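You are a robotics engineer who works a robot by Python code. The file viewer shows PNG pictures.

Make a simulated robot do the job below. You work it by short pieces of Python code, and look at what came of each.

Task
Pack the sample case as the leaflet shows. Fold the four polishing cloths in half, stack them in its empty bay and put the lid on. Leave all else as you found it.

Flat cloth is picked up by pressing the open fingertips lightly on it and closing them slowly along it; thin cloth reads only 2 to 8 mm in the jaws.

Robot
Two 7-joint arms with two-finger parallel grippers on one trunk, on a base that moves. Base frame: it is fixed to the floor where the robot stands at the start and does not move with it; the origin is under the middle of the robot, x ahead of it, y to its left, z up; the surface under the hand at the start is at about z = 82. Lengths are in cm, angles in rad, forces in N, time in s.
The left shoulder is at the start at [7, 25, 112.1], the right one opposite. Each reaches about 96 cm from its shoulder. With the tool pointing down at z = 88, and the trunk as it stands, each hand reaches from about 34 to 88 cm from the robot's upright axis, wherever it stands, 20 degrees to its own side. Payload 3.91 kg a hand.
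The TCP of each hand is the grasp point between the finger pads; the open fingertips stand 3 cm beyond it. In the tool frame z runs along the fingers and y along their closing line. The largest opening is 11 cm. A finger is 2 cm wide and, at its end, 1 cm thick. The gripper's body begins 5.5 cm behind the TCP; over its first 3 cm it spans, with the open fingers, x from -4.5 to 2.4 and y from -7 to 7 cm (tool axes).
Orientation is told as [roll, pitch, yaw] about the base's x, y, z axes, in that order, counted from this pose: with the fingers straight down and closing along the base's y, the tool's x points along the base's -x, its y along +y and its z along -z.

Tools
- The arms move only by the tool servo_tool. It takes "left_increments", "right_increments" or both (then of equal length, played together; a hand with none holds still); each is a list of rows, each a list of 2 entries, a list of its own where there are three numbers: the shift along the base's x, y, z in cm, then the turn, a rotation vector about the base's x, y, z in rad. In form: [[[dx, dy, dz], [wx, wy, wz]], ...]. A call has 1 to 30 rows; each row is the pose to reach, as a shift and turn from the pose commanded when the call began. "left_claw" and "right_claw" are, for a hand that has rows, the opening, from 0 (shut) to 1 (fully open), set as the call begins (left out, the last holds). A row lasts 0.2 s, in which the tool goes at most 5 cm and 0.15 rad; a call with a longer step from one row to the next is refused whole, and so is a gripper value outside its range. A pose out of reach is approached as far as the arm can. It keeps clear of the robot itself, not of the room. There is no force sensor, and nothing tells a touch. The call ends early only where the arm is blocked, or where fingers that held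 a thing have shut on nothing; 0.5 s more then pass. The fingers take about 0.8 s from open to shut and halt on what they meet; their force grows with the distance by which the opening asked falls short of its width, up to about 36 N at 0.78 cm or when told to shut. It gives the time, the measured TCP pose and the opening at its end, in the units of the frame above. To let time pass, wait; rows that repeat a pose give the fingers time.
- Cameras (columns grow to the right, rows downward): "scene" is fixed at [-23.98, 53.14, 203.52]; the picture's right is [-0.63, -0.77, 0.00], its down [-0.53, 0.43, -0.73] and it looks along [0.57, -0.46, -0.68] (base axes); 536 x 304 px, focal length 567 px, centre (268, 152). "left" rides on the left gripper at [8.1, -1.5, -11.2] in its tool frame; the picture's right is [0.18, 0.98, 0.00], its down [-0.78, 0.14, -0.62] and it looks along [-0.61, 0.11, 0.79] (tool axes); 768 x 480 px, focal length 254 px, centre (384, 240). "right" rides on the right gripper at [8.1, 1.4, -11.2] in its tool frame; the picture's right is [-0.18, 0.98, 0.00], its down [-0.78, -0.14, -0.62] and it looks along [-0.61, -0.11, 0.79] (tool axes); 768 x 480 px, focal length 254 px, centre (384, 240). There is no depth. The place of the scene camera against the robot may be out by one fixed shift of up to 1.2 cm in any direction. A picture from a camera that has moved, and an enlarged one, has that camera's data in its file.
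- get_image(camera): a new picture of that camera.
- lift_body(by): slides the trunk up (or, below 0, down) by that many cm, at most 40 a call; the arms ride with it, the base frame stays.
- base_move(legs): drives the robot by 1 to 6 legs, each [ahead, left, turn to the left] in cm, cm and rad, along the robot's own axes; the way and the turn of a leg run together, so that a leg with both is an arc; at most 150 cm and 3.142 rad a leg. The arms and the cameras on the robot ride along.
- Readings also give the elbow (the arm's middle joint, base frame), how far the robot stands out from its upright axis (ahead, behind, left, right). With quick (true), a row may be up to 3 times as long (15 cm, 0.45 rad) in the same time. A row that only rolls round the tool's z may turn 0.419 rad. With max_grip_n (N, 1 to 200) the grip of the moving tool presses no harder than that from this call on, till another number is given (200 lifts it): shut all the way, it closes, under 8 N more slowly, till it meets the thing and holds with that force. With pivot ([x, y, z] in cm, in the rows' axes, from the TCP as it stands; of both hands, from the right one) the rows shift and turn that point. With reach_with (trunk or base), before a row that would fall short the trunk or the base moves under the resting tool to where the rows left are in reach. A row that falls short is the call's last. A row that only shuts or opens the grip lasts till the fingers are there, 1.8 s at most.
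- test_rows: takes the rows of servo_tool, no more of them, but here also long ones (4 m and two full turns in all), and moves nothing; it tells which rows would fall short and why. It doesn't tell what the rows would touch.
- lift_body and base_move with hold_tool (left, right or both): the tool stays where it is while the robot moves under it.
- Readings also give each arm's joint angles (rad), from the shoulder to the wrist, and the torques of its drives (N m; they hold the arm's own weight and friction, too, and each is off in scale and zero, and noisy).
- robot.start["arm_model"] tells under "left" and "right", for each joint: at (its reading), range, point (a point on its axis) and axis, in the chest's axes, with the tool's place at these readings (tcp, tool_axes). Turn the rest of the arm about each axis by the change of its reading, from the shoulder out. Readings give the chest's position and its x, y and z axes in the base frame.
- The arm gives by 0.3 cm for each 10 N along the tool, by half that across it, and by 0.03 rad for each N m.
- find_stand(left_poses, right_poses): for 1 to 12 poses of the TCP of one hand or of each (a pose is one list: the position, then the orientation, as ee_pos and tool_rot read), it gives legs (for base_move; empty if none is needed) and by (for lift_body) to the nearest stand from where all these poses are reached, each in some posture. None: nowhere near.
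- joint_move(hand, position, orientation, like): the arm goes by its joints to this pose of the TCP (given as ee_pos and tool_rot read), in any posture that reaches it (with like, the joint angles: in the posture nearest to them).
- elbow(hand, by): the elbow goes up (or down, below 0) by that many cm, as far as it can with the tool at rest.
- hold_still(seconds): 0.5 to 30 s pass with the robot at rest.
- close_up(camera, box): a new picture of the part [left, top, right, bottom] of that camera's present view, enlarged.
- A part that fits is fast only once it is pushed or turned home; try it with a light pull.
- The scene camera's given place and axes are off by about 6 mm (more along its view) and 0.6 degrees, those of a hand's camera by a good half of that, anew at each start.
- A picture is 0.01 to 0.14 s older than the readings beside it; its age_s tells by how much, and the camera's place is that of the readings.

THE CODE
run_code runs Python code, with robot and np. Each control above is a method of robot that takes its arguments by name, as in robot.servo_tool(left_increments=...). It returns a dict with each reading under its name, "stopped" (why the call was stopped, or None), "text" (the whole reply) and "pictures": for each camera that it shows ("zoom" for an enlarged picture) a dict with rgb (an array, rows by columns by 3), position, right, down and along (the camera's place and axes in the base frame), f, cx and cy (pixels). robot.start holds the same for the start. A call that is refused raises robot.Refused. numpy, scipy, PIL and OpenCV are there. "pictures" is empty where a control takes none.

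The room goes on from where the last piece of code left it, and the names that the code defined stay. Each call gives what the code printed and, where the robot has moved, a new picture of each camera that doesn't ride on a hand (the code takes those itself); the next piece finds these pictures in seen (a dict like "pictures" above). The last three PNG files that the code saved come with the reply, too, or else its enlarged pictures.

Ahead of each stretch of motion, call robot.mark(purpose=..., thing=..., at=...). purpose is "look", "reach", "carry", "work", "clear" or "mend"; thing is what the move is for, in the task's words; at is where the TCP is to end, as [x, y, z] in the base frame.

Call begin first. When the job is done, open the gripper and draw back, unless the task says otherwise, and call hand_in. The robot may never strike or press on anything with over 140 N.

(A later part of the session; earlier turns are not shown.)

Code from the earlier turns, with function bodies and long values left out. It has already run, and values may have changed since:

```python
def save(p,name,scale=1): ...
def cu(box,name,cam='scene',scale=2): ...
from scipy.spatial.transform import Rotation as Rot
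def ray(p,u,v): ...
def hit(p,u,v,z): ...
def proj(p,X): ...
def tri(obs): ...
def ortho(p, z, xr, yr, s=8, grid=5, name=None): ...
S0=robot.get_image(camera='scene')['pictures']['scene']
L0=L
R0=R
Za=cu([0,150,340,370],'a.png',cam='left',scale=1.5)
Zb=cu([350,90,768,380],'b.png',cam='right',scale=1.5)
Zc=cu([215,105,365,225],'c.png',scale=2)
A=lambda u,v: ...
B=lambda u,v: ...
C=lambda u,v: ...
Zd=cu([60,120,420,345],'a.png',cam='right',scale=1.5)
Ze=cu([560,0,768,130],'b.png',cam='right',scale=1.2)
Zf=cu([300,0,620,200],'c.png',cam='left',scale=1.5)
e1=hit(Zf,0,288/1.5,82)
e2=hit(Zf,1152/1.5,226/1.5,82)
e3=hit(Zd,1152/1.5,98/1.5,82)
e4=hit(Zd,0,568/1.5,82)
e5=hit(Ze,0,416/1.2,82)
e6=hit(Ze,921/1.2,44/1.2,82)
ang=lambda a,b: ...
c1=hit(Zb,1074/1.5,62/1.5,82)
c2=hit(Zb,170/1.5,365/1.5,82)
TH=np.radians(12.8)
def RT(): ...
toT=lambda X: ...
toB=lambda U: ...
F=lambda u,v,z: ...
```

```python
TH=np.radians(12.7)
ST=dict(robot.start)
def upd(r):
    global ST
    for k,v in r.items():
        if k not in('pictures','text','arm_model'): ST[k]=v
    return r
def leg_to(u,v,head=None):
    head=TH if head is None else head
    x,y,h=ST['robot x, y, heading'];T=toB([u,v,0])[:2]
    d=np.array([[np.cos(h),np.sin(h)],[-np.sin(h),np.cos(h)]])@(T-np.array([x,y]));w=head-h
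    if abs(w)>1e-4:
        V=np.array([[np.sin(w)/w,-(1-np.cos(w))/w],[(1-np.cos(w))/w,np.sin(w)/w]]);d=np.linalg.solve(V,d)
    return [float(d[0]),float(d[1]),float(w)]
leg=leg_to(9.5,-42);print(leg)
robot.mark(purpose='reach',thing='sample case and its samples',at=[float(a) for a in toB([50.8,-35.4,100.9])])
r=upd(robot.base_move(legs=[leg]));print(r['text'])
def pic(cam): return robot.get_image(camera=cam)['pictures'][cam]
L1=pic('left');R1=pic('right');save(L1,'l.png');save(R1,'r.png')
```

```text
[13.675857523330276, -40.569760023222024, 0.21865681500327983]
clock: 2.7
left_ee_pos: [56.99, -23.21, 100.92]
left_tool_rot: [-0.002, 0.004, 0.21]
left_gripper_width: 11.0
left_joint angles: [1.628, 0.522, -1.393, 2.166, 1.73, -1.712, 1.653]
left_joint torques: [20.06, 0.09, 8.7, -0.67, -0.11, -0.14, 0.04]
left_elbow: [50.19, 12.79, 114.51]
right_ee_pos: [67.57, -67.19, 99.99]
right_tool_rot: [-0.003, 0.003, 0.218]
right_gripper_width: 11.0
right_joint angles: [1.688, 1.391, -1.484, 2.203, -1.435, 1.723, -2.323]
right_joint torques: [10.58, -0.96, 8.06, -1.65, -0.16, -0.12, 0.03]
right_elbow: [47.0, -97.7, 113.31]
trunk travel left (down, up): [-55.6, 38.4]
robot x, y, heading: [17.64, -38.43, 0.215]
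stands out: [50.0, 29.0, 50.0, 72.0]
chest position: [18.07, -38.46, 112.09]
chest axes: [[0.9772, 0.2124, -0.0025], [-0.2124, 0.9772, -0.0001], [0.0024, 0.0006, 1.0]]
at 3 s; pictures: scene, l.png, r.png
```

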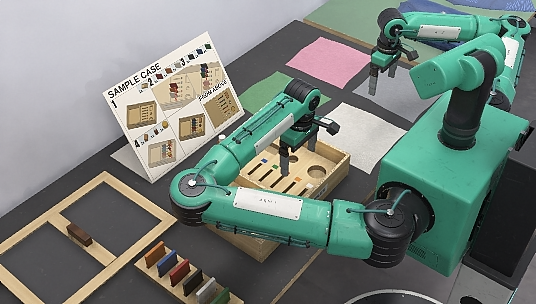

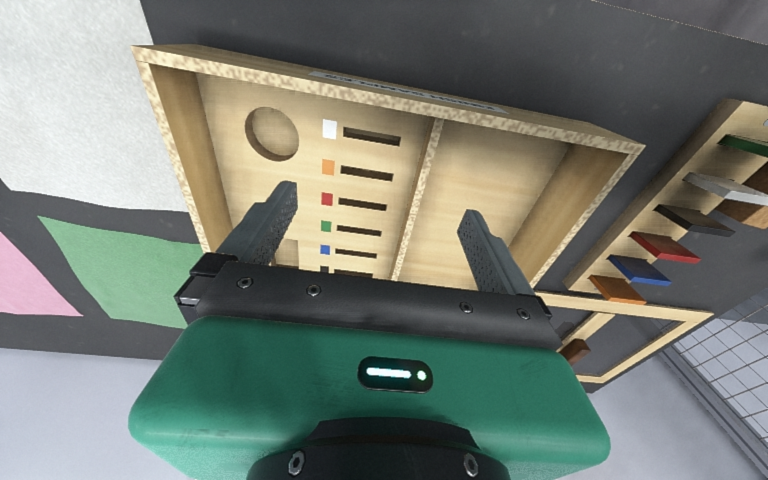

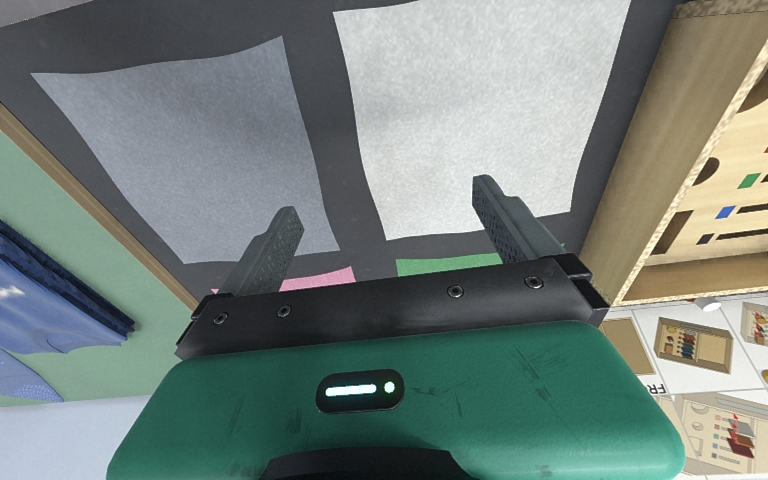

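```python
def T_(p):
    q=dict(p)
    for k in('position','right','down','along'): q[k]=toT(p[k])
    return q
def pic(cam): return T_(robot.get_image(camera=cam)['pictures'][cam])
def zoom(cam,box): return T_(robot.close_up(camera=cam,box=[int(round(b)) for b in box])['pictures']['zoom'])
L0t,R0t,S0t,L1t,R1t=map(T_,(L0,R0,S0,L1,R1));Zat,Zbt,Zct,Zdt,Zft=map(T_,(Za,Zb,Zc,Zd,Zf))
S1=pic('scene')
Z1=zoom('left',[220,90,470,290]);save(Z1,'a.png',1.5)
Z2=zoom('scene',[125,225,255,304]);save(Z2,'b.png',2)
Z3=zoom('left',[540,90,768,320]);save(Z3,'c.png',1.5)
print(Z1['f'],Z2['f'],Z3['f'])
```

```text
608.8 2182.9 529.4
at 3 s; pictures: a.png, b.png, c.png
```

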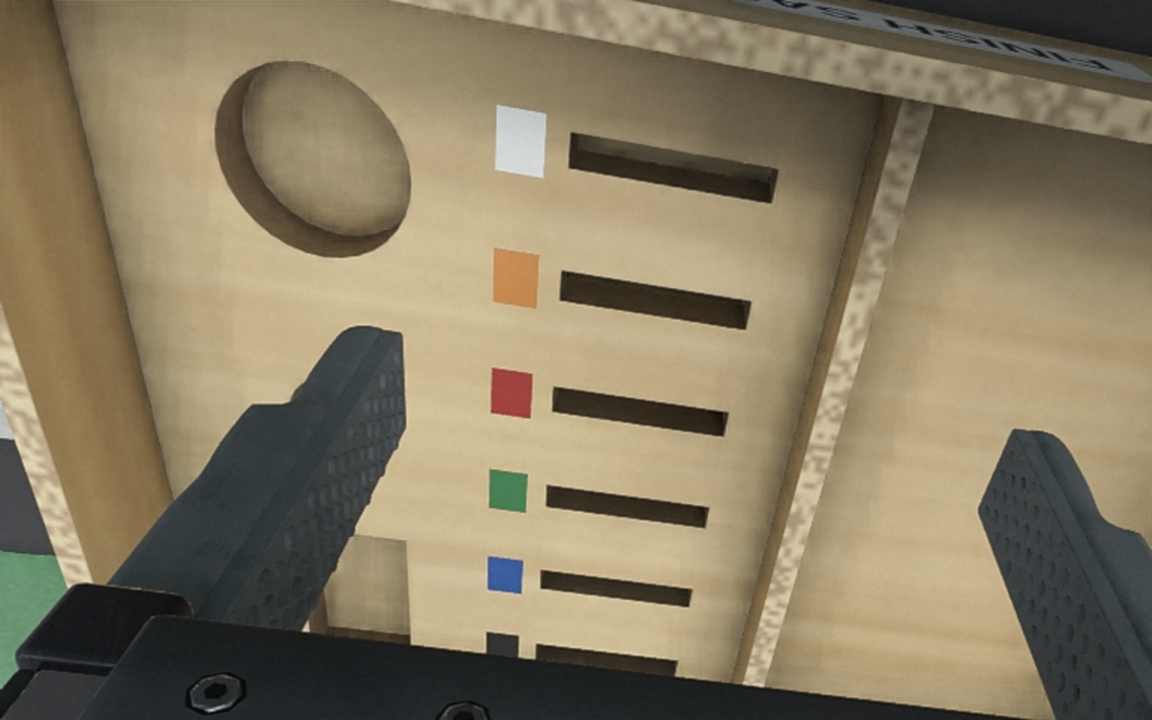

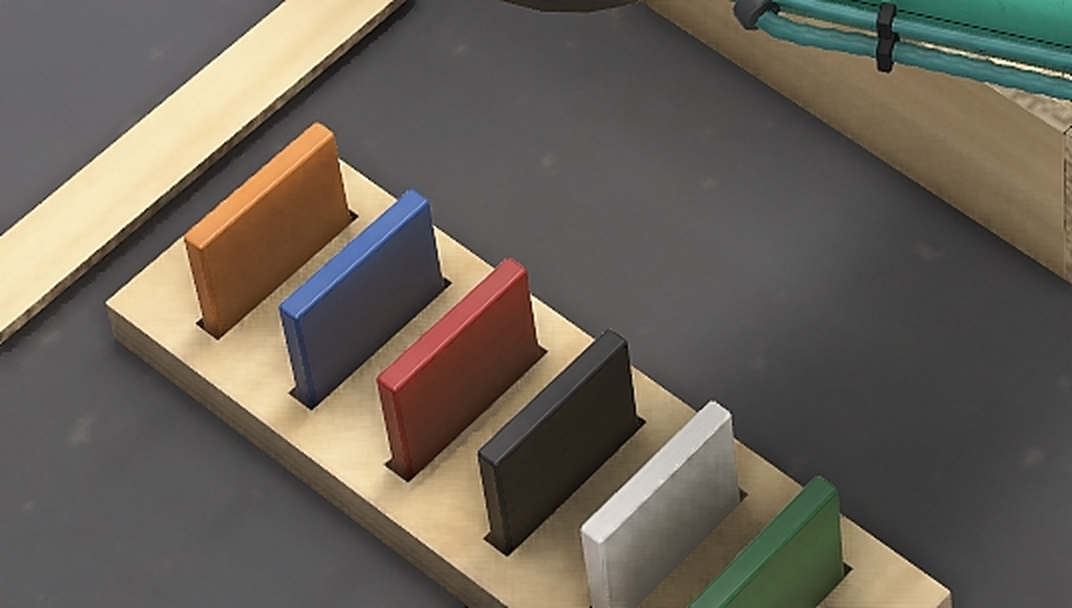

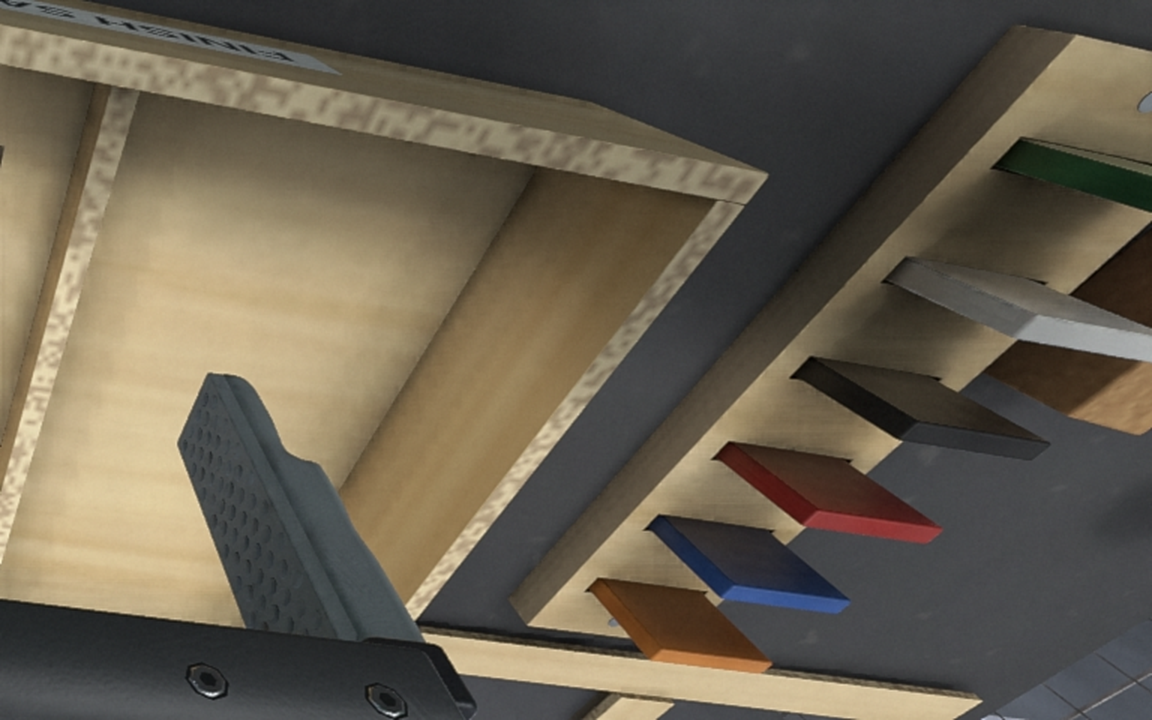

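```python
A=lambda u,v:(Zat,u/1.5,v/1.5);P1=lambda u,v:(Z1,u/1.5,v/1.5);P3=lambda u,v:(Z3,u/1.5,v/1.5);Ff=lambda u,v:(Zft,u/1.5,v/1.5)
for n,a,c in [('orange',(394,307),(516,278)),('red',(456,377),(511,393)),('green',(510,438),(508,491)),('wslot',(349,213),(571,132)),('wslot2',(365,235),(569,168)),('oslot',(420,295),(561,271)),('oslot2',(435,314),(560,301)),('rslot',(481,367),(553,387)),('rslot2',(493,383),(552,412))]:
    print(n,tri([A(*a),P1(*c)]))
print('case bottom corner',tri([A(1008,54),P3(591,100)]))
print('case far right top',tri([A(353,684),(L1t,224,324)]))
print('rack corner top',tri([Ff(396,454),P3(1075,36)]),'bottom',tri([Ff(391,438),P3(1017,26)]))
slots={'white':[(571,132),(778,169),(773,203),(569,168)],'orange':[(561,271),(751,300),(747,329),(560,301)],'red':[(553,387),(728,411),(725,436),(552,412)],'green':[(547,486),(709,506),(706,528),(546,507)],'blue':[(541,571),(692,589),(690,607),(540,589)]}
for z in (85,85.3):
  for n,c in slots.items():
    P=np.array([hit(*P1(*q),z) for q in c]);print(z,n,P.mean(0),np.linalg.norm(P[1]-P[0]).round(2),np.linalg.norm(P[2]-P[1]).round(2),ang(P[0],P[1]).round(2))
Zg=T_(Zf)
print('top corner',hit(*P3(767,174),90.3),hit(*P3(767,174),90))
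```

```text
orange (array([ 54.6 , -40.98,  83.97]), [0.01, 0.01])
red (array([ 58.82, -41.03,  83.91]), [0.01, 0.01])
green (array([ 63.01, -41.01,  83.9 ]), [0.0, 0.0])
wslot (array([ 49.92, -39.57,  83.92]), [0.0, 0.0])
wslot2 (array([ 50.91, -39.55,  84.01]), [0.0, 0.0])
oslot (array([ 54.15, -39.61,  83.83]), [0.02, 0.02])
oslot2 (array([ 55.15, -39.56,  83.89]), [0.01, 0.01])
rslot (array([ 58.38, -39.62,  83.81]), [0.01, 0.01])
rslot2 (array([ 59.33, -39.59,  83.88]), [0.01, 0.01])
case bottom corner (array([ 45.57, -12.64,  81.35]), [0.06, 0.06])
case far right top (array([ 76.55, -53.7 ,  90.22]), [1.01, 1.01])
rack corner top (array([41.  , -0.12, 83.32]), [0.0, 0.0]) bottom (array([40.97, -0.13, 81.55]), [0.01, 0.01])
85 white [ 50.13 -36.49  85.  ] 5.9 0.96 -0.1
85 orange [ 54.15 -36.5   85.  ] 5.9 0.98 0.53
85 red [ 58.16 -36.52  85.  ] 5.89 0.99 0.74
85 green [ 62.18 -36.51  85.  ] 5.88 1.01 0.99
85 blue [ 66.2  -36.52  85.  ] 5.88 0.95 0.68
85.3 white [ 50.04 -36.49  85.3 ] 5.83 0.95 -0.1
85.3 orange [ 54.02 -36.5   85.3 ] 5.84 0.96 0.53
85.3 red [ 57.99 -36.52  85.3 ] 5.83 0.98 0.74
85.3 green [ 61.97 -36.51  85.3 ] 5.81 1.0 0.99
85.3 blue [ 65.94 -36.52  85.3 ] 5.81 0.94 0.68
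top corner [ 45.5  -13.74  90.3 ] [ 45.55 -13.42  90.  ]
at 3 s; pictures: none, as the robot has not moved
```

```python
R_DOWN=np.diag([-1.,1,-1])
def Rtool(rpy): return Rot.from_euler('xyz',rpy).as_matrix()@R_DOWN
def tool(h):  # table frame
    return toT(ST[h+'_ee_pos']), RT().T@Rtool(ST[h+'_tool_rot'])
def intool(p,h):
    t,Rm=tool(h);q=dict(p);q['position']=(p['position']-t)@Rm
    for k in('right','down','along'):q[k]=p[k]@Rm
    return q
q=intool(Z1,'left');print({k:np.round(q[k],4).tolist() for k in('position','right','down','along')})
for y in(5.5,-5.5):
  for x in(1,-1):print(x,y,proj(q,[x,y,3])*1.5)
for (u,v) in[(1013,430),(979,511),(401,334),(405,427)]:print(hit(q,u/1.5,v/1.5,3))
Z4=zoom('left',[440,195,520,265]);save(Z4,'a.png',1.2)
Z5=zoom('left',[240,170,320,240]);save(Z5,'b.png',1.2)
print(ST['left_ee_pos'],type(ST['left_ee_pos']))
```

```text
{'position': [8.0708, -1.4607, -11.1349], 'right': [0.1778, 0.9841, 0.0001], 'down': [-0.7753, 0.1401, -0.6158], 'along': [-0.606, 0.1094, 0.788]}
1 5.5 [1032.11  413.23]
-1 5.5 [991.45 503.46]
1 -5.5 [397.6  309.08]
-1 -5.5 [401.41 413.81]
[0.61 5.3  3.  ]
[-1.21  5.33  3.  ]
[ 0.56 -5.46  3.  ]
[-1.26 -5.44  3.  ]
[56.99, -23.21, 100.92] <class 'list'>
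at 3 s; pictures: a.png, b.png
```

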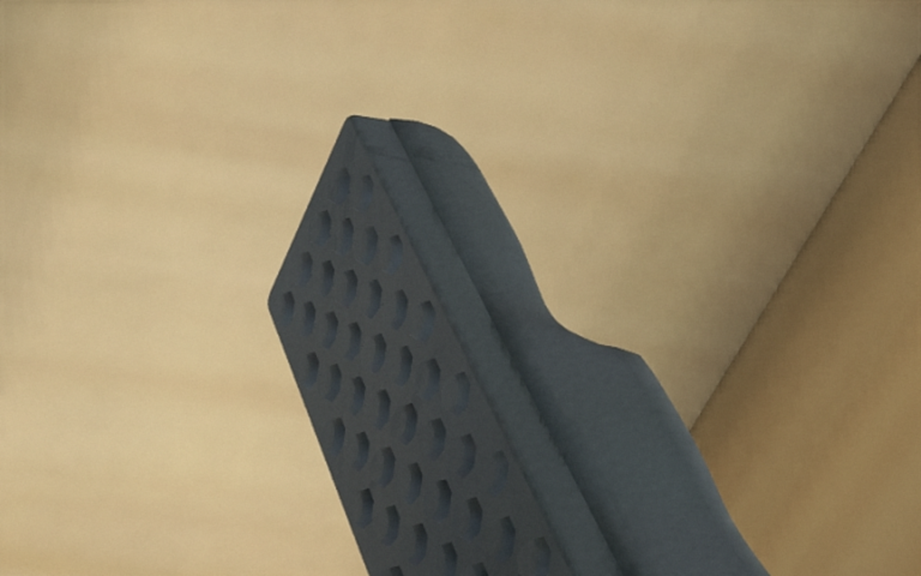

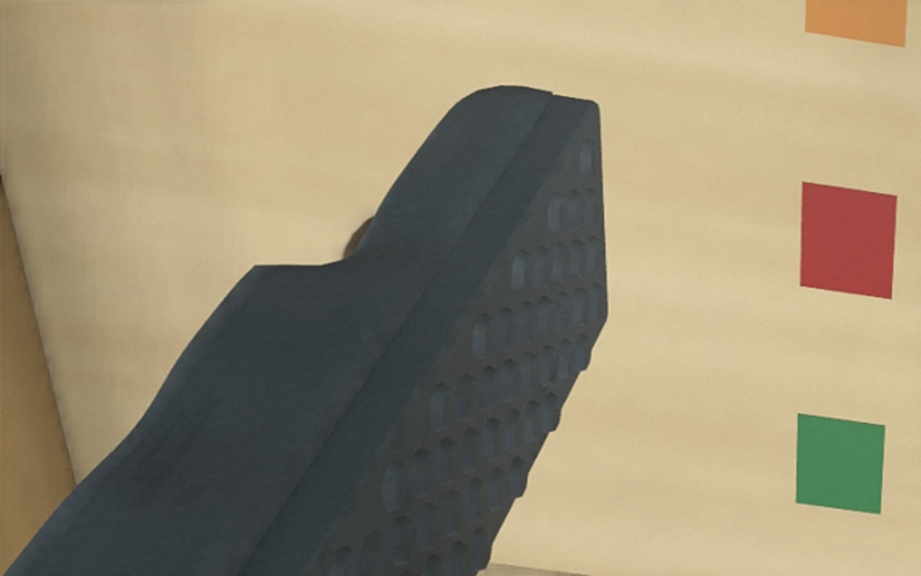

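```python
from scipy.spatial.transform import Slerp
CAMFIX={'left':(np.array([0.42,0.05,-0.3]),np.zeros(3)),'right':(np.zeros(3),np.zeros(3))}
def fix(p,cam):
    if cam=='scene': return p
    t,Rm=tool(cam);dp,dw=CAMFIX[cam];q=dict(p);q['raw']={k:p[k] for k in('position','right','down','along')};q['tool']=(t,Rm);q['cam']=cam
    q['position']=p['position']+Rm@dp;D=Rot.from_rotvec(Rm@dw).as_matrix()
    for k in('right','down','along'):q[k]=D@p[k]
    return q
def pic(cam):
    r=robot.get_image(camera=cam);return fix(T_(r['pictures'][cam]),cam)
def zoom(cam,box): return fix(T_(robot.close_up(camera=cam,box=[int(round(b)) for b in box])['pictures']['zoom']),cam)
def ori(yaw=0,pitch=0,roll=0): return Rot.from_euler('xyz',[roll,pitch,yaw]).as_matrix()@R_DOWN
def rounded(pts,rad):
    pts=[np.array(p,float) for p in pts];out=[pts[0]];par=[0.]
    rads=rad if hasattr(rad,'__len__') else [rad]*len(pts)
    for i in range(1,len(pts)-1):
        a,b,c=pts[i-1],pts[i],pts[i+1];la,lc=np.linalg.norm(b-a),np.linalg.norm(c-b)
        ra=min(rads[i-1],la*(0.5 if i>1 else 1));rc=min(rads[i-1],lc*(0.5 if i<len(pts)-2 else 1))
        p0=b+(a-b)*ra/max(la,1e-9);p2=b+(c-b)*rc/max(lc,1e-9)
        for s in np.linspace(0,1,15):
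            out.append((1-s)**2*p0+2*s*(1-s)*b+s*s*p2);par.append(i-ra/max(la,1e-9)*(1-s)**2+rc/max(lc,1e-9)*s*s)
    out.append(pts[-1]);par.append(len(pts)-1.)
    return np.array(out),np.array(par)
def prof(n,ramp=2.5):
    k=np.arange(n)+0.5;w=np.minimum(1,np.minimum(k+0.5,n-k+0.5)/ramp);return np.cumsum(w)/w.sum()
def plan(h,wps,R1=None,v=4.2,rad=4,n=None,rspan=(0,1),wmax=0.13):
    t,R0=tool(h);P,_=rounded([t]+list(wps),rad);s=np.r_[0,np.cumsum(np.linalg.norm(np.diff(P,axis=0),axis=1))];Ltot=s[-1]
    rv=np.zeros(3) if R1 is None else Rot.from_matrix(R1@R0.T).as_rotvec()
    g=lambda f:np.clip((f-rspan[0])/(rspan[1]-rspan[0]),0,1)
    if n is None:
        n=1
        while True:
            f=prof(n)
            if np.diff(np.r_[0,f]).max()*Ltot<=v and np.diff(np.r_[0,g(f)]).max()*np.linalg.norm(rv)<=wmax:break
            n+=1
    f=prof(n);X=np.stack([np.interp(f*Ltot,s,P[:,i]) for i in range(3)],1)
    return [[toB(x-t).tolist(),toB(rv*g(a)).tolist()] for x,a in zip(X,f)]
def show(r=None):
    for h in('left','right'):
        t,Rm=tool(h);print(h,t,'rpy',np.round(Rot.from_matrix(Rm@R_DOWN).as_euler('xyz'),3).tolist(),'w',ST[h+'_gripper_width'],'elbow',toT(ST[h+'_elbow']),end=' | ')
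    print('clock',ST['clock'],'stopped',ST['stopped'])
def mark(purpose,thing,U): robot.mark(purpose=purpose,thing=thing,at=[round(float(a),2) for a in toB(U)])
def go(h,wps,R1=None,width=None,grip=None,**kw):
    rows=plan(h,wps,R1,**kw);assert len(rows)<=30,len(rows)
    a={h+'_increments':rows}
    if width is not None:a[h+'_claw']=width/11
    if grip is not None:a['max_grip_n']=grip
    r=upd(robot.servo_tool(**a));show()
    if r['stopped']:print(r['text'])
    return r
def claw(h,width,grip=None,n=1):
    a={h+'_increments':[[[0,0,0],[0,0,0]]]*n,h+'_claw':width/11}
    if grip is not None:a['max_grip_n']=grip
    r=upd(robot.servo_tool(**a));show();return r
L1f=fix(L1t,'left');Z1f=fix(Z1,'left');Z3f=fix(Z3,'left')
for n,q in dict(black=(908,430),red=(811,519),blue=(727,593),orange=(656,655)).items():print(n,hit(Z3f,q[0]/1.5,q[1]/1.5,87.4))
tgt=[58.3,4.3,93.5]
mark('reach','red sample tile',tgt)
go('left',[[56,-6,99],tgt],ori(),width=7.8,rad=10)
L2=pic('left');save(L2,'l.png');Z6=zoom('left',[250,60,520,290]);save(Z6,'a.png',1.5)
```

```text
black [53.11  2.54 87.4 ]
red [57.69  2.6  87.4 ]
blue [62.21  2.51 87.4 ]
orange [66.62  2.39 87.4 ]
left [58.32  4.17 93.57] rpy [0.0, -0.002, -0.006] w 7.79 elbow [ 25.71  22.28 110.92] | right [ 51.23 -80.47  99.95] rpy [-0.002, 0.005, -0.004] w 11.0 elbow [  24.45 -105.67  113.29] | clock 6.3 stopped None
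at 6 s; pictures: scene, l.png, a.png
```

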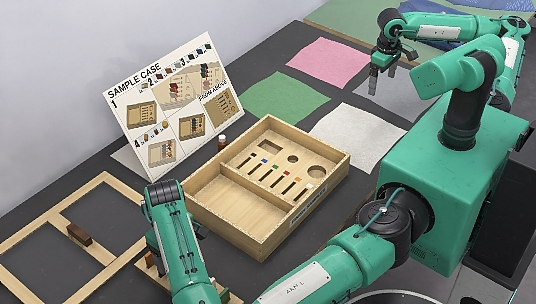

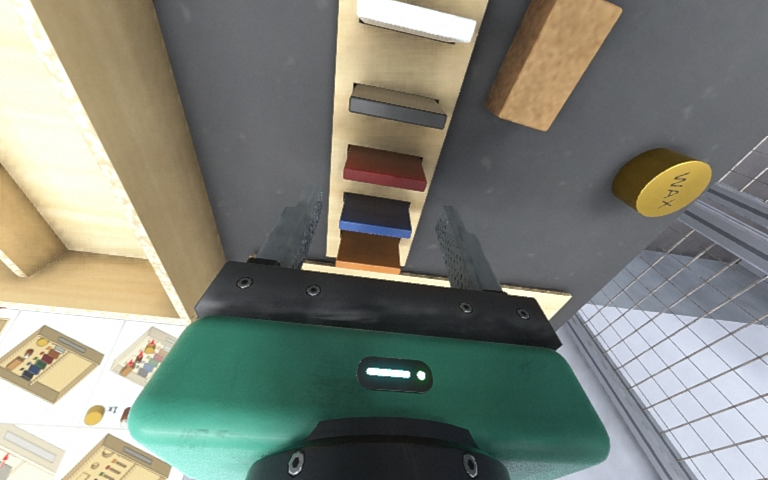

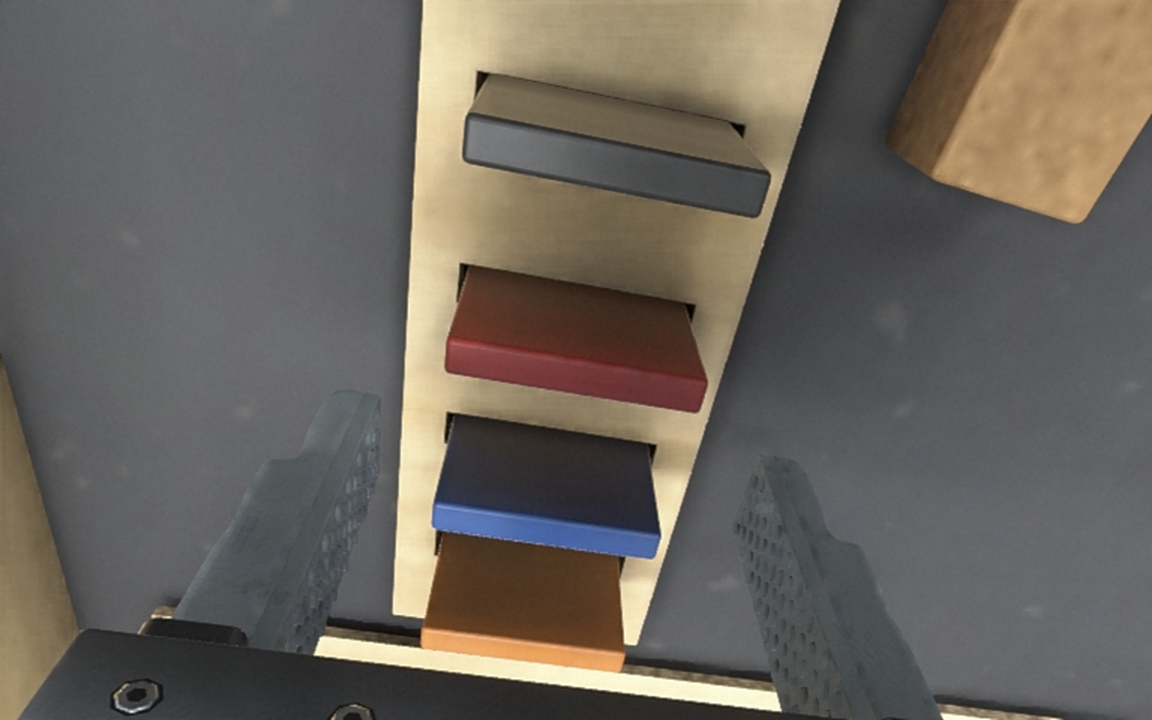

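```python
P6=lambda u,v:(Z6,u/1.5,v/1.5);P3=lambda u,v:(Z3f,u/1.5,v/1.5)
print('slot black right-near',tri([P6(476,70),P3(810,357)]),'left-near',tri([P6(746,125),P3(941,378)]))
print('slot red right-near',tri([P6(460,263),P3(727,442)]),'left-near',tri([P6(696,305),P3(852,459)]))
print('black top',tri([P6(466,111),P3(916,419)]),tri([P6(771,171),P3(1050,442)]),tri([P6(759,217),P3(1034,459)]),tri([P6(463,162),P3(900,441)]))
print('red top',tri([P6(448,338),P3(818,509)]),tri([P6(707,380),P3(943,529)]),tri([P6(700,412),P3(930,543)]),tri([P6(444,372),P3(804,527)]))
for z in(87.4,87.8):
  for n,c in dict(black=[(466,111),(771,171),(759,217),(463,162)],red=[(448,338),(707,380),(700,412),(444,372)],blue=[(435,502),(661,534),(655,558),(432,529)]).items():
    P=np.array([hit(*P6(*q),z) for q in c]);print(z,n,P.mean(0),np.linalg.norm(P[1]-P[0]).round(2),np.linalg.norm(P[2]-P[1]).round(2),ang(P[0],P[1]).round(2))
SC1=zoom('scene',[165,105,365,270]);save(SC1,'a.png',2.5)
SC2=zoom('scene',[225,25,435,185]);save(SC2,'b.png',2.5)
SC3=zoom('scene',[0,160,190,304]);save(SC3,'c.png',2.5)
S2=pic('scene')
```

```text
slot black right-near (array([52.38,  1.02, 83.75]), [0.12, 0.12]) left-near (array([52.39,  7.47, 83.59]), [0.12, 0.12])
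slot red right-near (array([56.78,  1.02, 83.69]), [0.12, 0.12]) left-near (array([56.77,  7.45, 83.6 ]), [0.16, 0.16])
black top (array([52.48,  1.28, 88.13]), [0.16, 0.16]) (array([52.51,  7.21, 88.09]), [0.12, 0.12]) (array([53.29,  7.22, 88.21]), [0.17, 0.17]) (array([53.33,  1.31, 88.3 ]), [0.14, 0.14])
red top (array([56.88,  1.29, 88.19]), [0.18, 0.18]) (array([56.9 ,  7.15, 88.21]), [0.12, 0.12]) (array([57.63,  7.18, 88.31]), [0.15, 0.15]) (array([57.67,  1.27, 88.34]), [0.13, 0.13])
87.4 black [53.2   4.29 87.4 ] 6.19 0.89 0.09
87.4 red [57.82  4.29 87.4 ] 6.16 0.85 0.34
87.4 blue [62.43  4.3  87.4 ] 6.16 0.84 0.3
87.8 black [53.12  4.26 87.8 ] 6.05 0.87 0.09
87.8 red [57.64  4.25 87.8 ] 6.02 0.83 0.34
87.8 blue [62.14  4.26 87.8 ] 6.02 0.82 0.3
at 6 s; pictures: a.png, b.png, c.png
```

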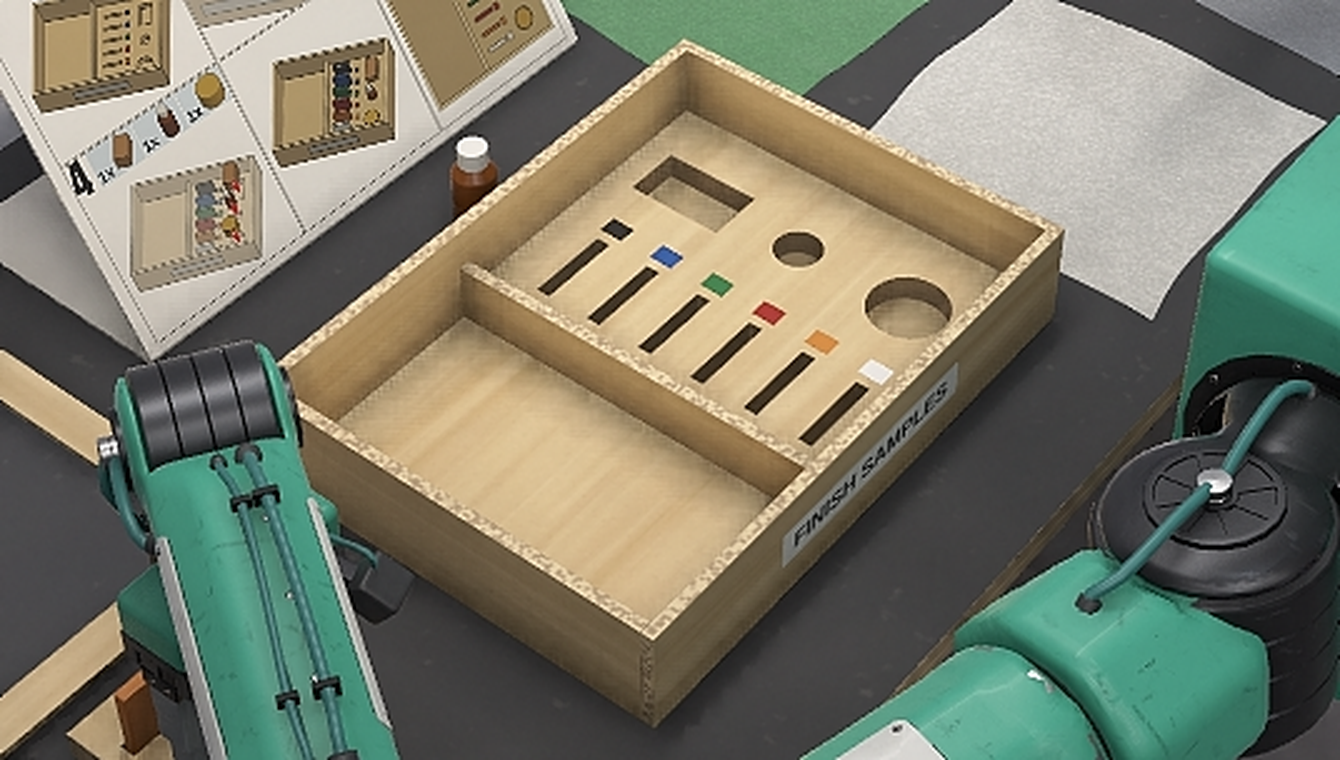

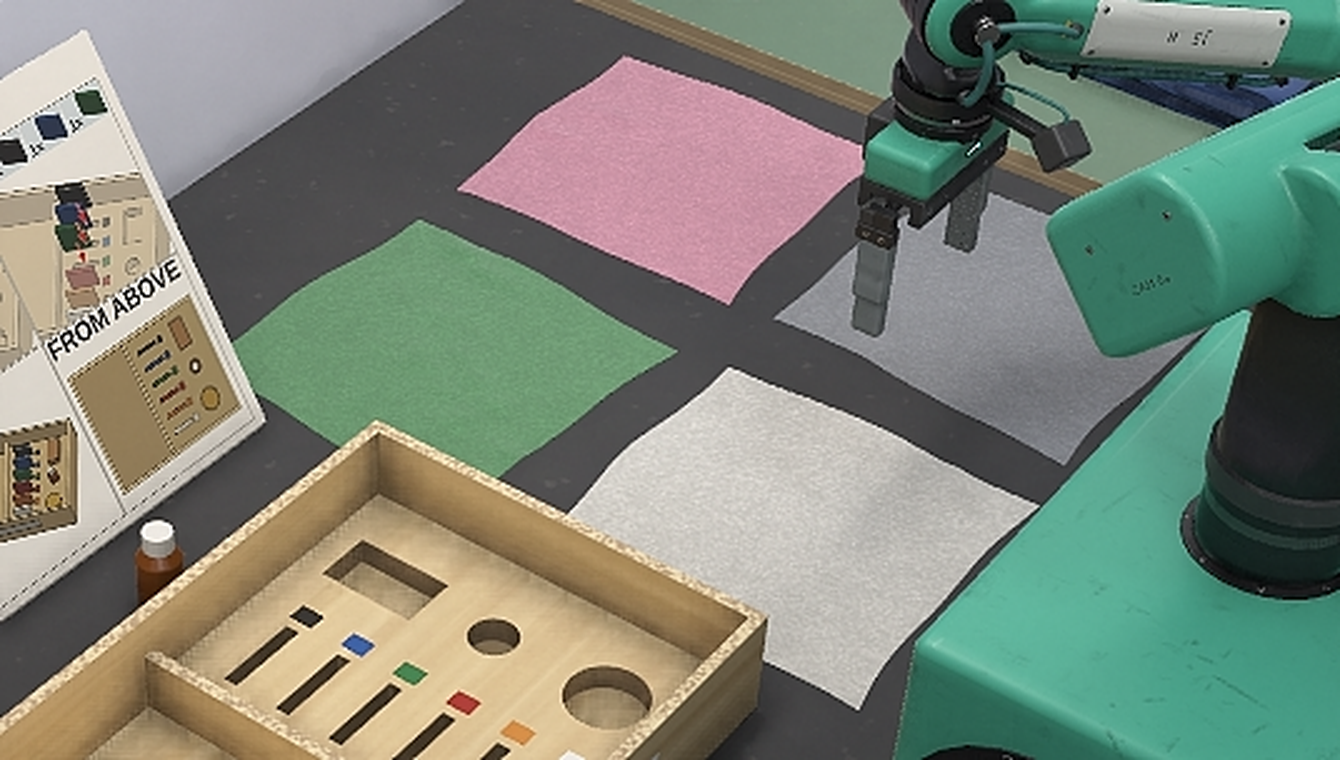

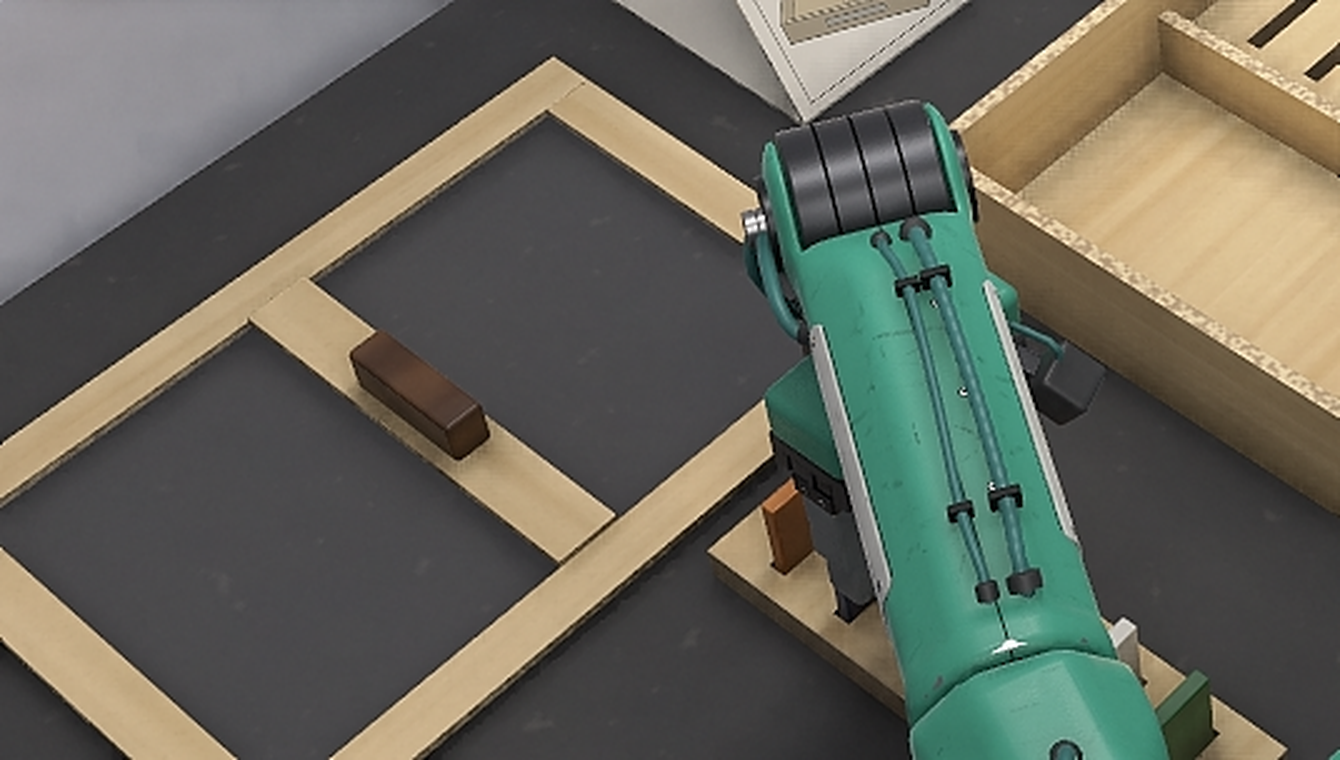

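```python
mark('reach','red sample tile',[57.5,4.25,88.6])
go('left',[[57.5,4.25,91.5],[57.5,4.25,88.6]],ori(),v=2.5,rad=1.5)
Zr0=zoom('left',[280,100,500,290]);save(Zr0,'a.png',1.2)
claw('left',0,grip=18)
Zr1=zoom('left',[280,100,500,290]);save(Zr1,'b.png',1.2)
```

```text
left [57.42  4.32 88.57] rpy [-0.002, 0.0, 0.005] w 7.79 elbow [ 24.94  22.48 110.49] | right [ 51.23 -80.46  99.95] rpy [-0.002, 0.005, -0.004] w 11.0 elbow [  24.45 -105.67  113.29] | clock 7.5 stopped None
left [57.42  4.3  88.61] rpy [-0.002, 0.003, 0.003] w 5.94 elbow [ 25.05  22.43 110.5 ] | right [ 51.22 -80.46  99.95] rpy [-0.002, 0.005, -0.004] w 11.0 elbow [  24.45 -105.67  113.29] | clock 8.7 stopped None
at 9 s; pictures: scene, a.png, b.png
```

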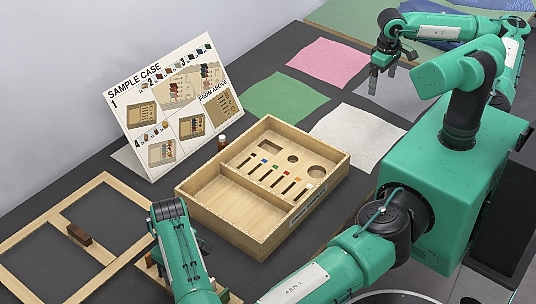

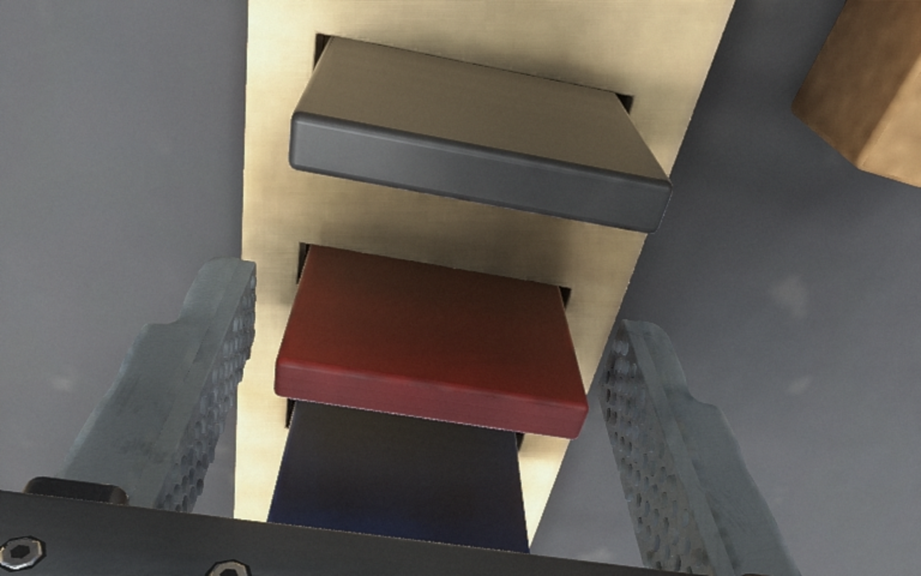

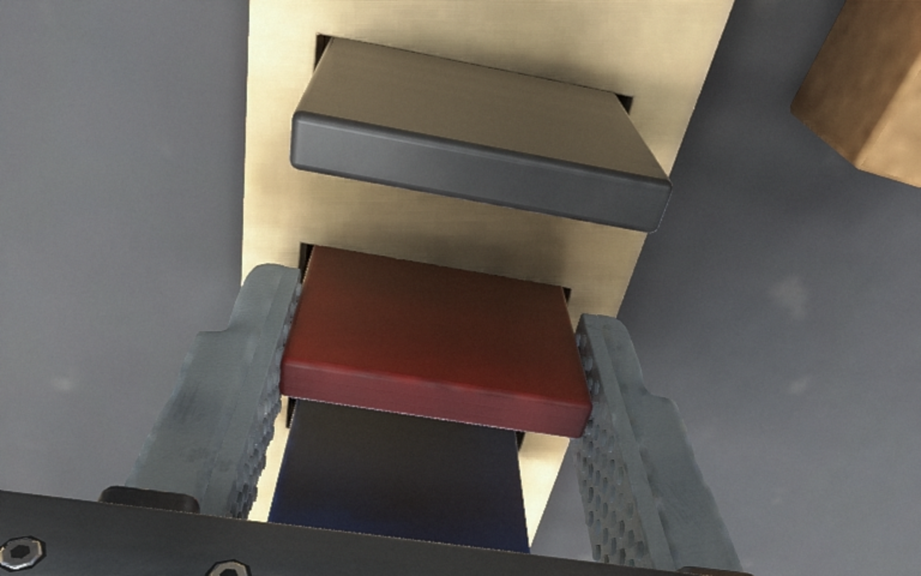

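```python
P1=lambda u,v:(Z1f,u/1.5,v/1.5)
SL={}
for n,c in slots.items():
    P=np.array([hit(*P1(*q),84.2) for q in c]);SL[n]=P.mean(0);print(n,P.mean(0),np.linalg.norm(P[1]-P[0]).round(2),np.linalg.norm(P[2]-P[1]).round(2),ang(P[0],P[1]).round(2))
t,_=tool('left');s=SL['red']
mark('carry','red sample tile',[s[0],s[1],88.6])
go('left',[[t[0],t[1],99.5],[s[0],s[1],99.5],[s[0],s[1],92]],ori(),rad=[5,6])
Zr2=zoom('left',[280,100,500,290]);save(Zr2,'a.png',1.5);L3=pic('left');save(L3,'l.png')
```

```text
white [ 50.02 -36.43  84.2 ] 6.14 1.0 -0.1
orange [ 54.21 -36.45  84.2 ] 6.14 1.02 0.53
red [ 58.39 -36.46  84.2 ] 6.13 1.03 0.74
green [ 62.57 -36.46  84.2 ] 6.11 1.05 0.99
blue [ 66.75 -36.47  84.2 ] 6.12 0.99 0.68
left [ 58.47 -36.39  92.01] rpy [0.005, -0.004, 0.003] w 5.9 elbow [ 52.32   0.2  108.99] | right [ 51.21 -80.55  99.91] rpy [-0.002, 0.005, -0.004] w 11.0 elbow [  24.39 -105.65  113.39] | clock 12.9 stopped None
at 13 s; pictures: scene, a.png, l.png
```

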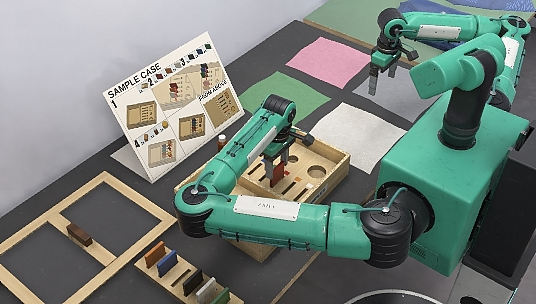

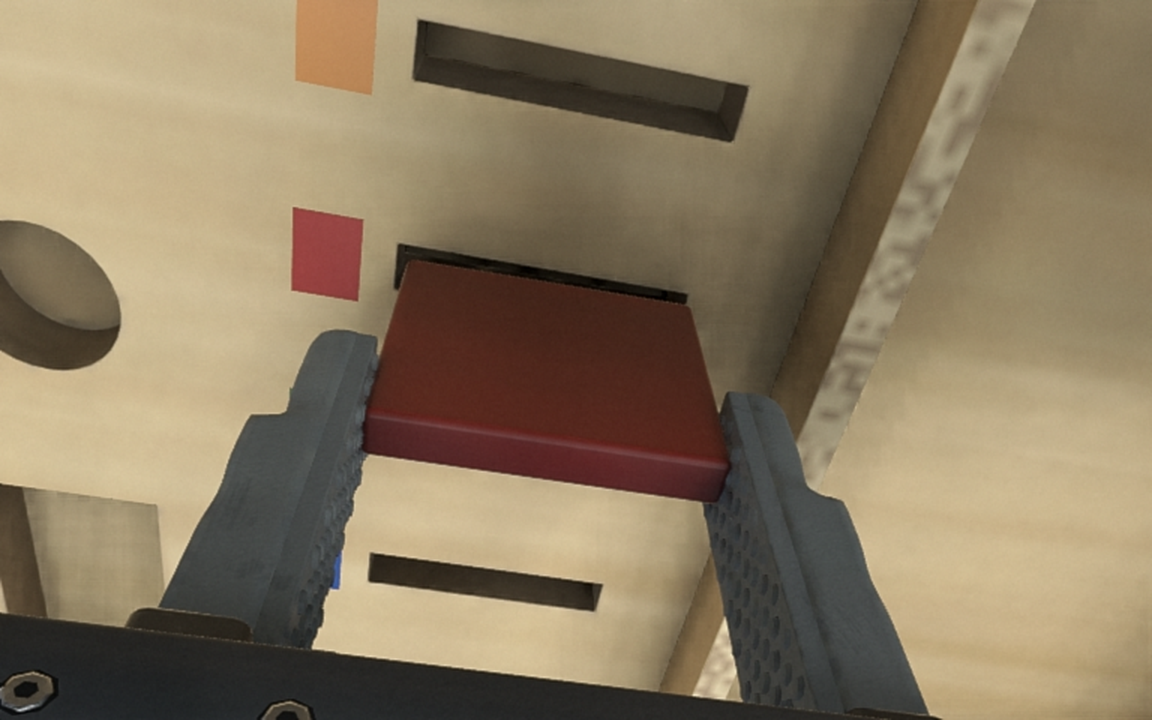

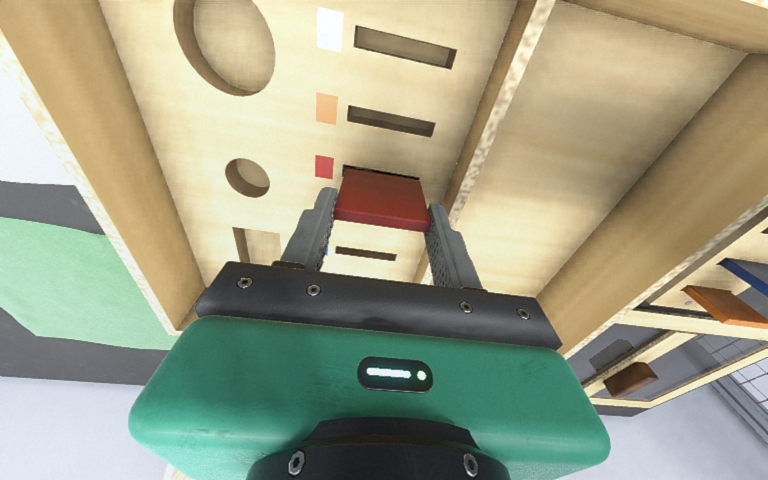

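```python
from scipy.ndimage import map_coordinates, gaussian_filter
from scipy.optimize import least_squares
def edge(p,a,b,w=4,trim=0.15,n=40,sig=0.8):
    im=gaussian_filter(np.asarray(p['rgb']).astype(float),(sig,sig,0));a=np.array(a,float);b=np.array(b,float)
    d=(b-a)/np.linalg.norm(b-a);nn=np.array([-d[1],d[0]]);ts=np.linspace(trim,1-trim,n);o=np.arange(-w,w+.01,0.25)
    P=a+ts[:,None,None]*(b-a)+o[None,:,None]*nn
    V=np.stack([map_coordinates(im[...,c],[P[...,1]-.5,P[...,0]-.5],order=1,mode='nearest') for c in range(3)],-1)
    G=np.linalg.norm(np.gradient(V,axis=1),axis=2);off=[]
    for g in G:
        k=g.argmax();m=(g>0.6*g[k])&(np.abs(o-o[k])<=1.6);off.append((o[m]*g[m]).sum()/g[m].sum())
    off=np.array(off);keep=np.ones(n,bool)
    for _ in range(4):
        c=np.polyfit(ts[keep],off[keep],1);e=np.abs(off-np.polyval(c,ts));keep=e<=max(0.3,2*np.median(e))
    return a+nn*c[1],b+nn*(c[0]+c[1])
def isect(l1,l2):
    h=lambda l:np.cross(np.r_[l[0],1],np.r_[l[1],1]);x=np.cross(h(l1),h(l2));return x[:2]/x[2]
def quad(p,c,w=4):
    c=np.array(c,float);E=[edge(p,c[i],c[(i+1)%4],w=w,trim=0.2) for i in range(4)]
    return np.array([isect(E[i-1],E[i]) for i in range(4)])
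qo=quad(Zr2,np.array([(417,18),(749,85),(733,142),(413,80)])/1.5);qb=quad(Zr2,np.array([(370,553),(602,584),(598,611),(368,581)])/1.5)
qo1=quad(Z1f,np.array(slots['orange'])/1.5,w=3);qb1=quad(Z1f,np.array(slots['blue'])/1.5,w=3)
for i in range(4):print(tri([(Zr2,*qo[i]),(Z1f,*qo1[i])]),tri([(Zr2,*qb[i]),(Z1f,*qb1[i])]))
for z in(84.0,84.2,84.4):
  for q in(qo,qb):
    P=np.array([hit(Zr2,*x,z) for x in q]);print(z,P.mean(0),np.linalg.norm(P[1]-P[0]).round(3),np.linalg.norm(P[2]-P[1]).round(3),ang(P[0],P[1]).round(2),ang(P[3],P[2]).round(2))
# tile near face
eb=edge(Zr2,np.array([407,260])/1.5,np.array([690,305])/1.5,w=3);el=edge(Zr2,np.array([407,260])/1.5,np.array([380,357])/1.5,w=3);er=edge(Zr2,np.array([690,305])/1.5,np.array([718,420])/1.5,w=3)
b0,b1=isect(eb,el),isect(eb,er);print(b0*1.5,b1*1.5)
ef=edge(Zr2,np.array([365,452])/1.5,np.array([715,502])/1.5,w=3)
for z in(85.6,85.8,86.0,86.2,86.4):
    p0,p1=hit(Zr2,*b0,z),hit(Zr2,*b1,z);print(z,p0,p1,np.linalg.norm(p1-p0).round(3),ang(p0,p1).round(2))
for z in(91.2,91.4,91.6):
    p0,p1=hit(Zr2,*ef[0],z),hit(Zr2,*ef[1],z);print('top far edge',z,p0,p1,ang(p0,p1).round(2),'near',hit(Zr2,366/1.5,410/1.5,z),hit(Zr2,729/1.5,462/1.5,z))
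```

```text
(array([ 53.84, -39.58,  83.87]), [0.02, 0.02]) (array([ 67.4 , -39.69,  82.95]), [0.05, 0.05])
(array([ 53.83, -33.32,  83.94]), [0.01, 0.01]) (array([ 66.49, -33.38,  83.99]), [0.05, 0.05])
(array([ 54.88, -33.33,  83.89]), [0.02, 0.02]) (array([ 67.43, -33.39,  84.08]), [0.06, 0.06])
(array([ 54.94, -39.6 ,  83.72]), [0.03, 0.03]) (array([ 67.45, -39.56,  84.05]), [0.07, 0.07])
84.0 [ 54.35 -36.46  84.  ] 6.264 1.049 -0.03 0.02
84.0 [ 67.07 -36.49  84.  ] 6.22 1.03 0.16 0.08
84.2 [ 54.3  -36.48  84.2 ] 6.199 1.038 -0.03 0.02
84.2 [ 66.89 -36.5   84.2 ] 6.156 1.019 0.16 0.08
84.4 [ 54.25 -36.49  84.4 ] 6.135 1.027 -0.03 0.02
84.4 [ 66.72 -36.52  84.4 ] 6.092 1.008 0.16 0.08
[407.65 258.31] [689.42 305.14]
85.6 [ 57.67 -39.25  85.6 ] [ 57.63 -33.64  85.6 ] 5.604 0.45
85.8 [ 57.59 -39.23  85.8 ] [ 57.54 -33.69  85.8 ] 5.541 0.45
86.0 [ 57.5  -39.22  86.  ] [ 57.46 -33.74  86.  ] 5.478 0.45
86.2 [ 57.41 -39.2   86.2 ] [ 57.37 -33.78  86.2 ] 5.415 0.45
86.4 [ 57.33 -39.18  86.4 ] [ 57.28 -33.83  86.4 ] 5.352 0.45
top far edge 91.2 [ 58.45 -39.18  91.2 ] [ 58.41 -33.68  91.2 ] 0.39 near [ 57.68 -39.21  91.2 ] [ 57.6  -33.69  91.2 ]
top far edge 91.4 [ 58.31 -39.16  91.4 ] [ 58.27 -33.75  91.4 ] 0.39 near [ 57.55 -39.19  91.4 ] [ 57.48 -33.76  91.4 ]
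top far edge 91.6 [ 58.17 -39.14  91.6 ] [ 58.13 -33.81  91.6 ] 0.39 near [ 57.42 -39.17  91.6 ] [ 57.35 -33.83  91.6 ]
at 13 s; pictures: none, as the robot has not moved
```

```python
for z in(84.2,84.4,84.6,84.8):
    p0,p1=hit(Zr2,*b0,z),hit(Zr2,*b1,z);print(z,p0,p1,np.linalg.norm(p1-p0).round(3),ang(p0,p1).round(2))
for z in(89.8,90,90.2,90.4):
    p0,p1=hit(Zr2,*ef[0],z),hit(Zr2,*ef[1],z);print('top far edge',z,p0,p1,ang(p0,p1).round(2),'near',hit(Zr2,366/1.5,410/1.5,z),hit(Zr2,729/1.5,462/1.5,z))
for z in(87.8,88,88.2):print('grasp',z,[hit(Zr1,u/1.2,v/1.2,z) for u,v in[(283,360),(592,408),(584,437),(281,396)]])
Zs=zoom('scene',[255,150,305,195]);save(Zs,'a.png',2)
Zt=zoom('left',[325,150,445,240]);save(Zt,'b.png',1.5)
```

```text
84.2 [ 58.28 -39.35  84.2 ] [ 58.23 -33.31  84.2 ] 6.045 0.45
84.4 [ 58.19 -39.34  84.4 ] [ 58.15 -33.35  84.4 ] 5.982 0.45
84.6 [ 58.11 -39.32  84.6 ] [ 58.06 -33.4   84.6 ] 5.919 0.45
84.8 [ 58.02 -39.31  84.8 ] [ 57.97 -33.45  84.8 ] 5.856 0.45
top far edge 89.8 [ 59.42 -39.33  89.8 ] [ 59.38 -33.19  89.8 ] 0.39 near [ 58.56 -39.36  89.8 ] [ 58.48 -33.21  89.8 ]
top far edge 90 [ 59.28 -39.31  90.  ] [ 59.24 -33.26  90.  ] 0.39 near [ 58.44 -39.34  90.  ] [ 58.36 -33.27  90.  ]
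top far edge 90.2 [ 59.14 -39.29  90.2 ] [ 59.1  -33.33  90.2 ] 0.39 near [ 58.31 -39.32  90.2 ] [ 58.23 -33.34  90.2 ]
top far edge 90.4 [ 59.01 -39.27  90.4 ] [ 58.97 -33.4   90.4 ] 0.39 near [ 58.18 -39.3   90.4 ] [ 58.1  -33.41  90.4 ]
grasp 87.8 [array([57.39,  1.32, 87.8 ]), array([57.4 ,  7.41, 87.8 ]), array([58.14,  7.48, 87.8 ]), array([58.25,  1.33, 87.8 ])]
grasp 88 [array([57.26,  1.34, 88.  ]), array([57.27,  7.34, 88.  ]), array([57.99,  7.4 , 88.  ]), array([58.1 ,  1.35, 88.  ])]
grasp 88.2 [array([57.12,  1.37, 88.2 ]), array([57.13,  7.27, 88.2 ]), array([57.85,  7.32, 88.2 ]), array([57.95,  1.38, 88.2 ])]
at 13 s; pictures: a.png, b.png
```

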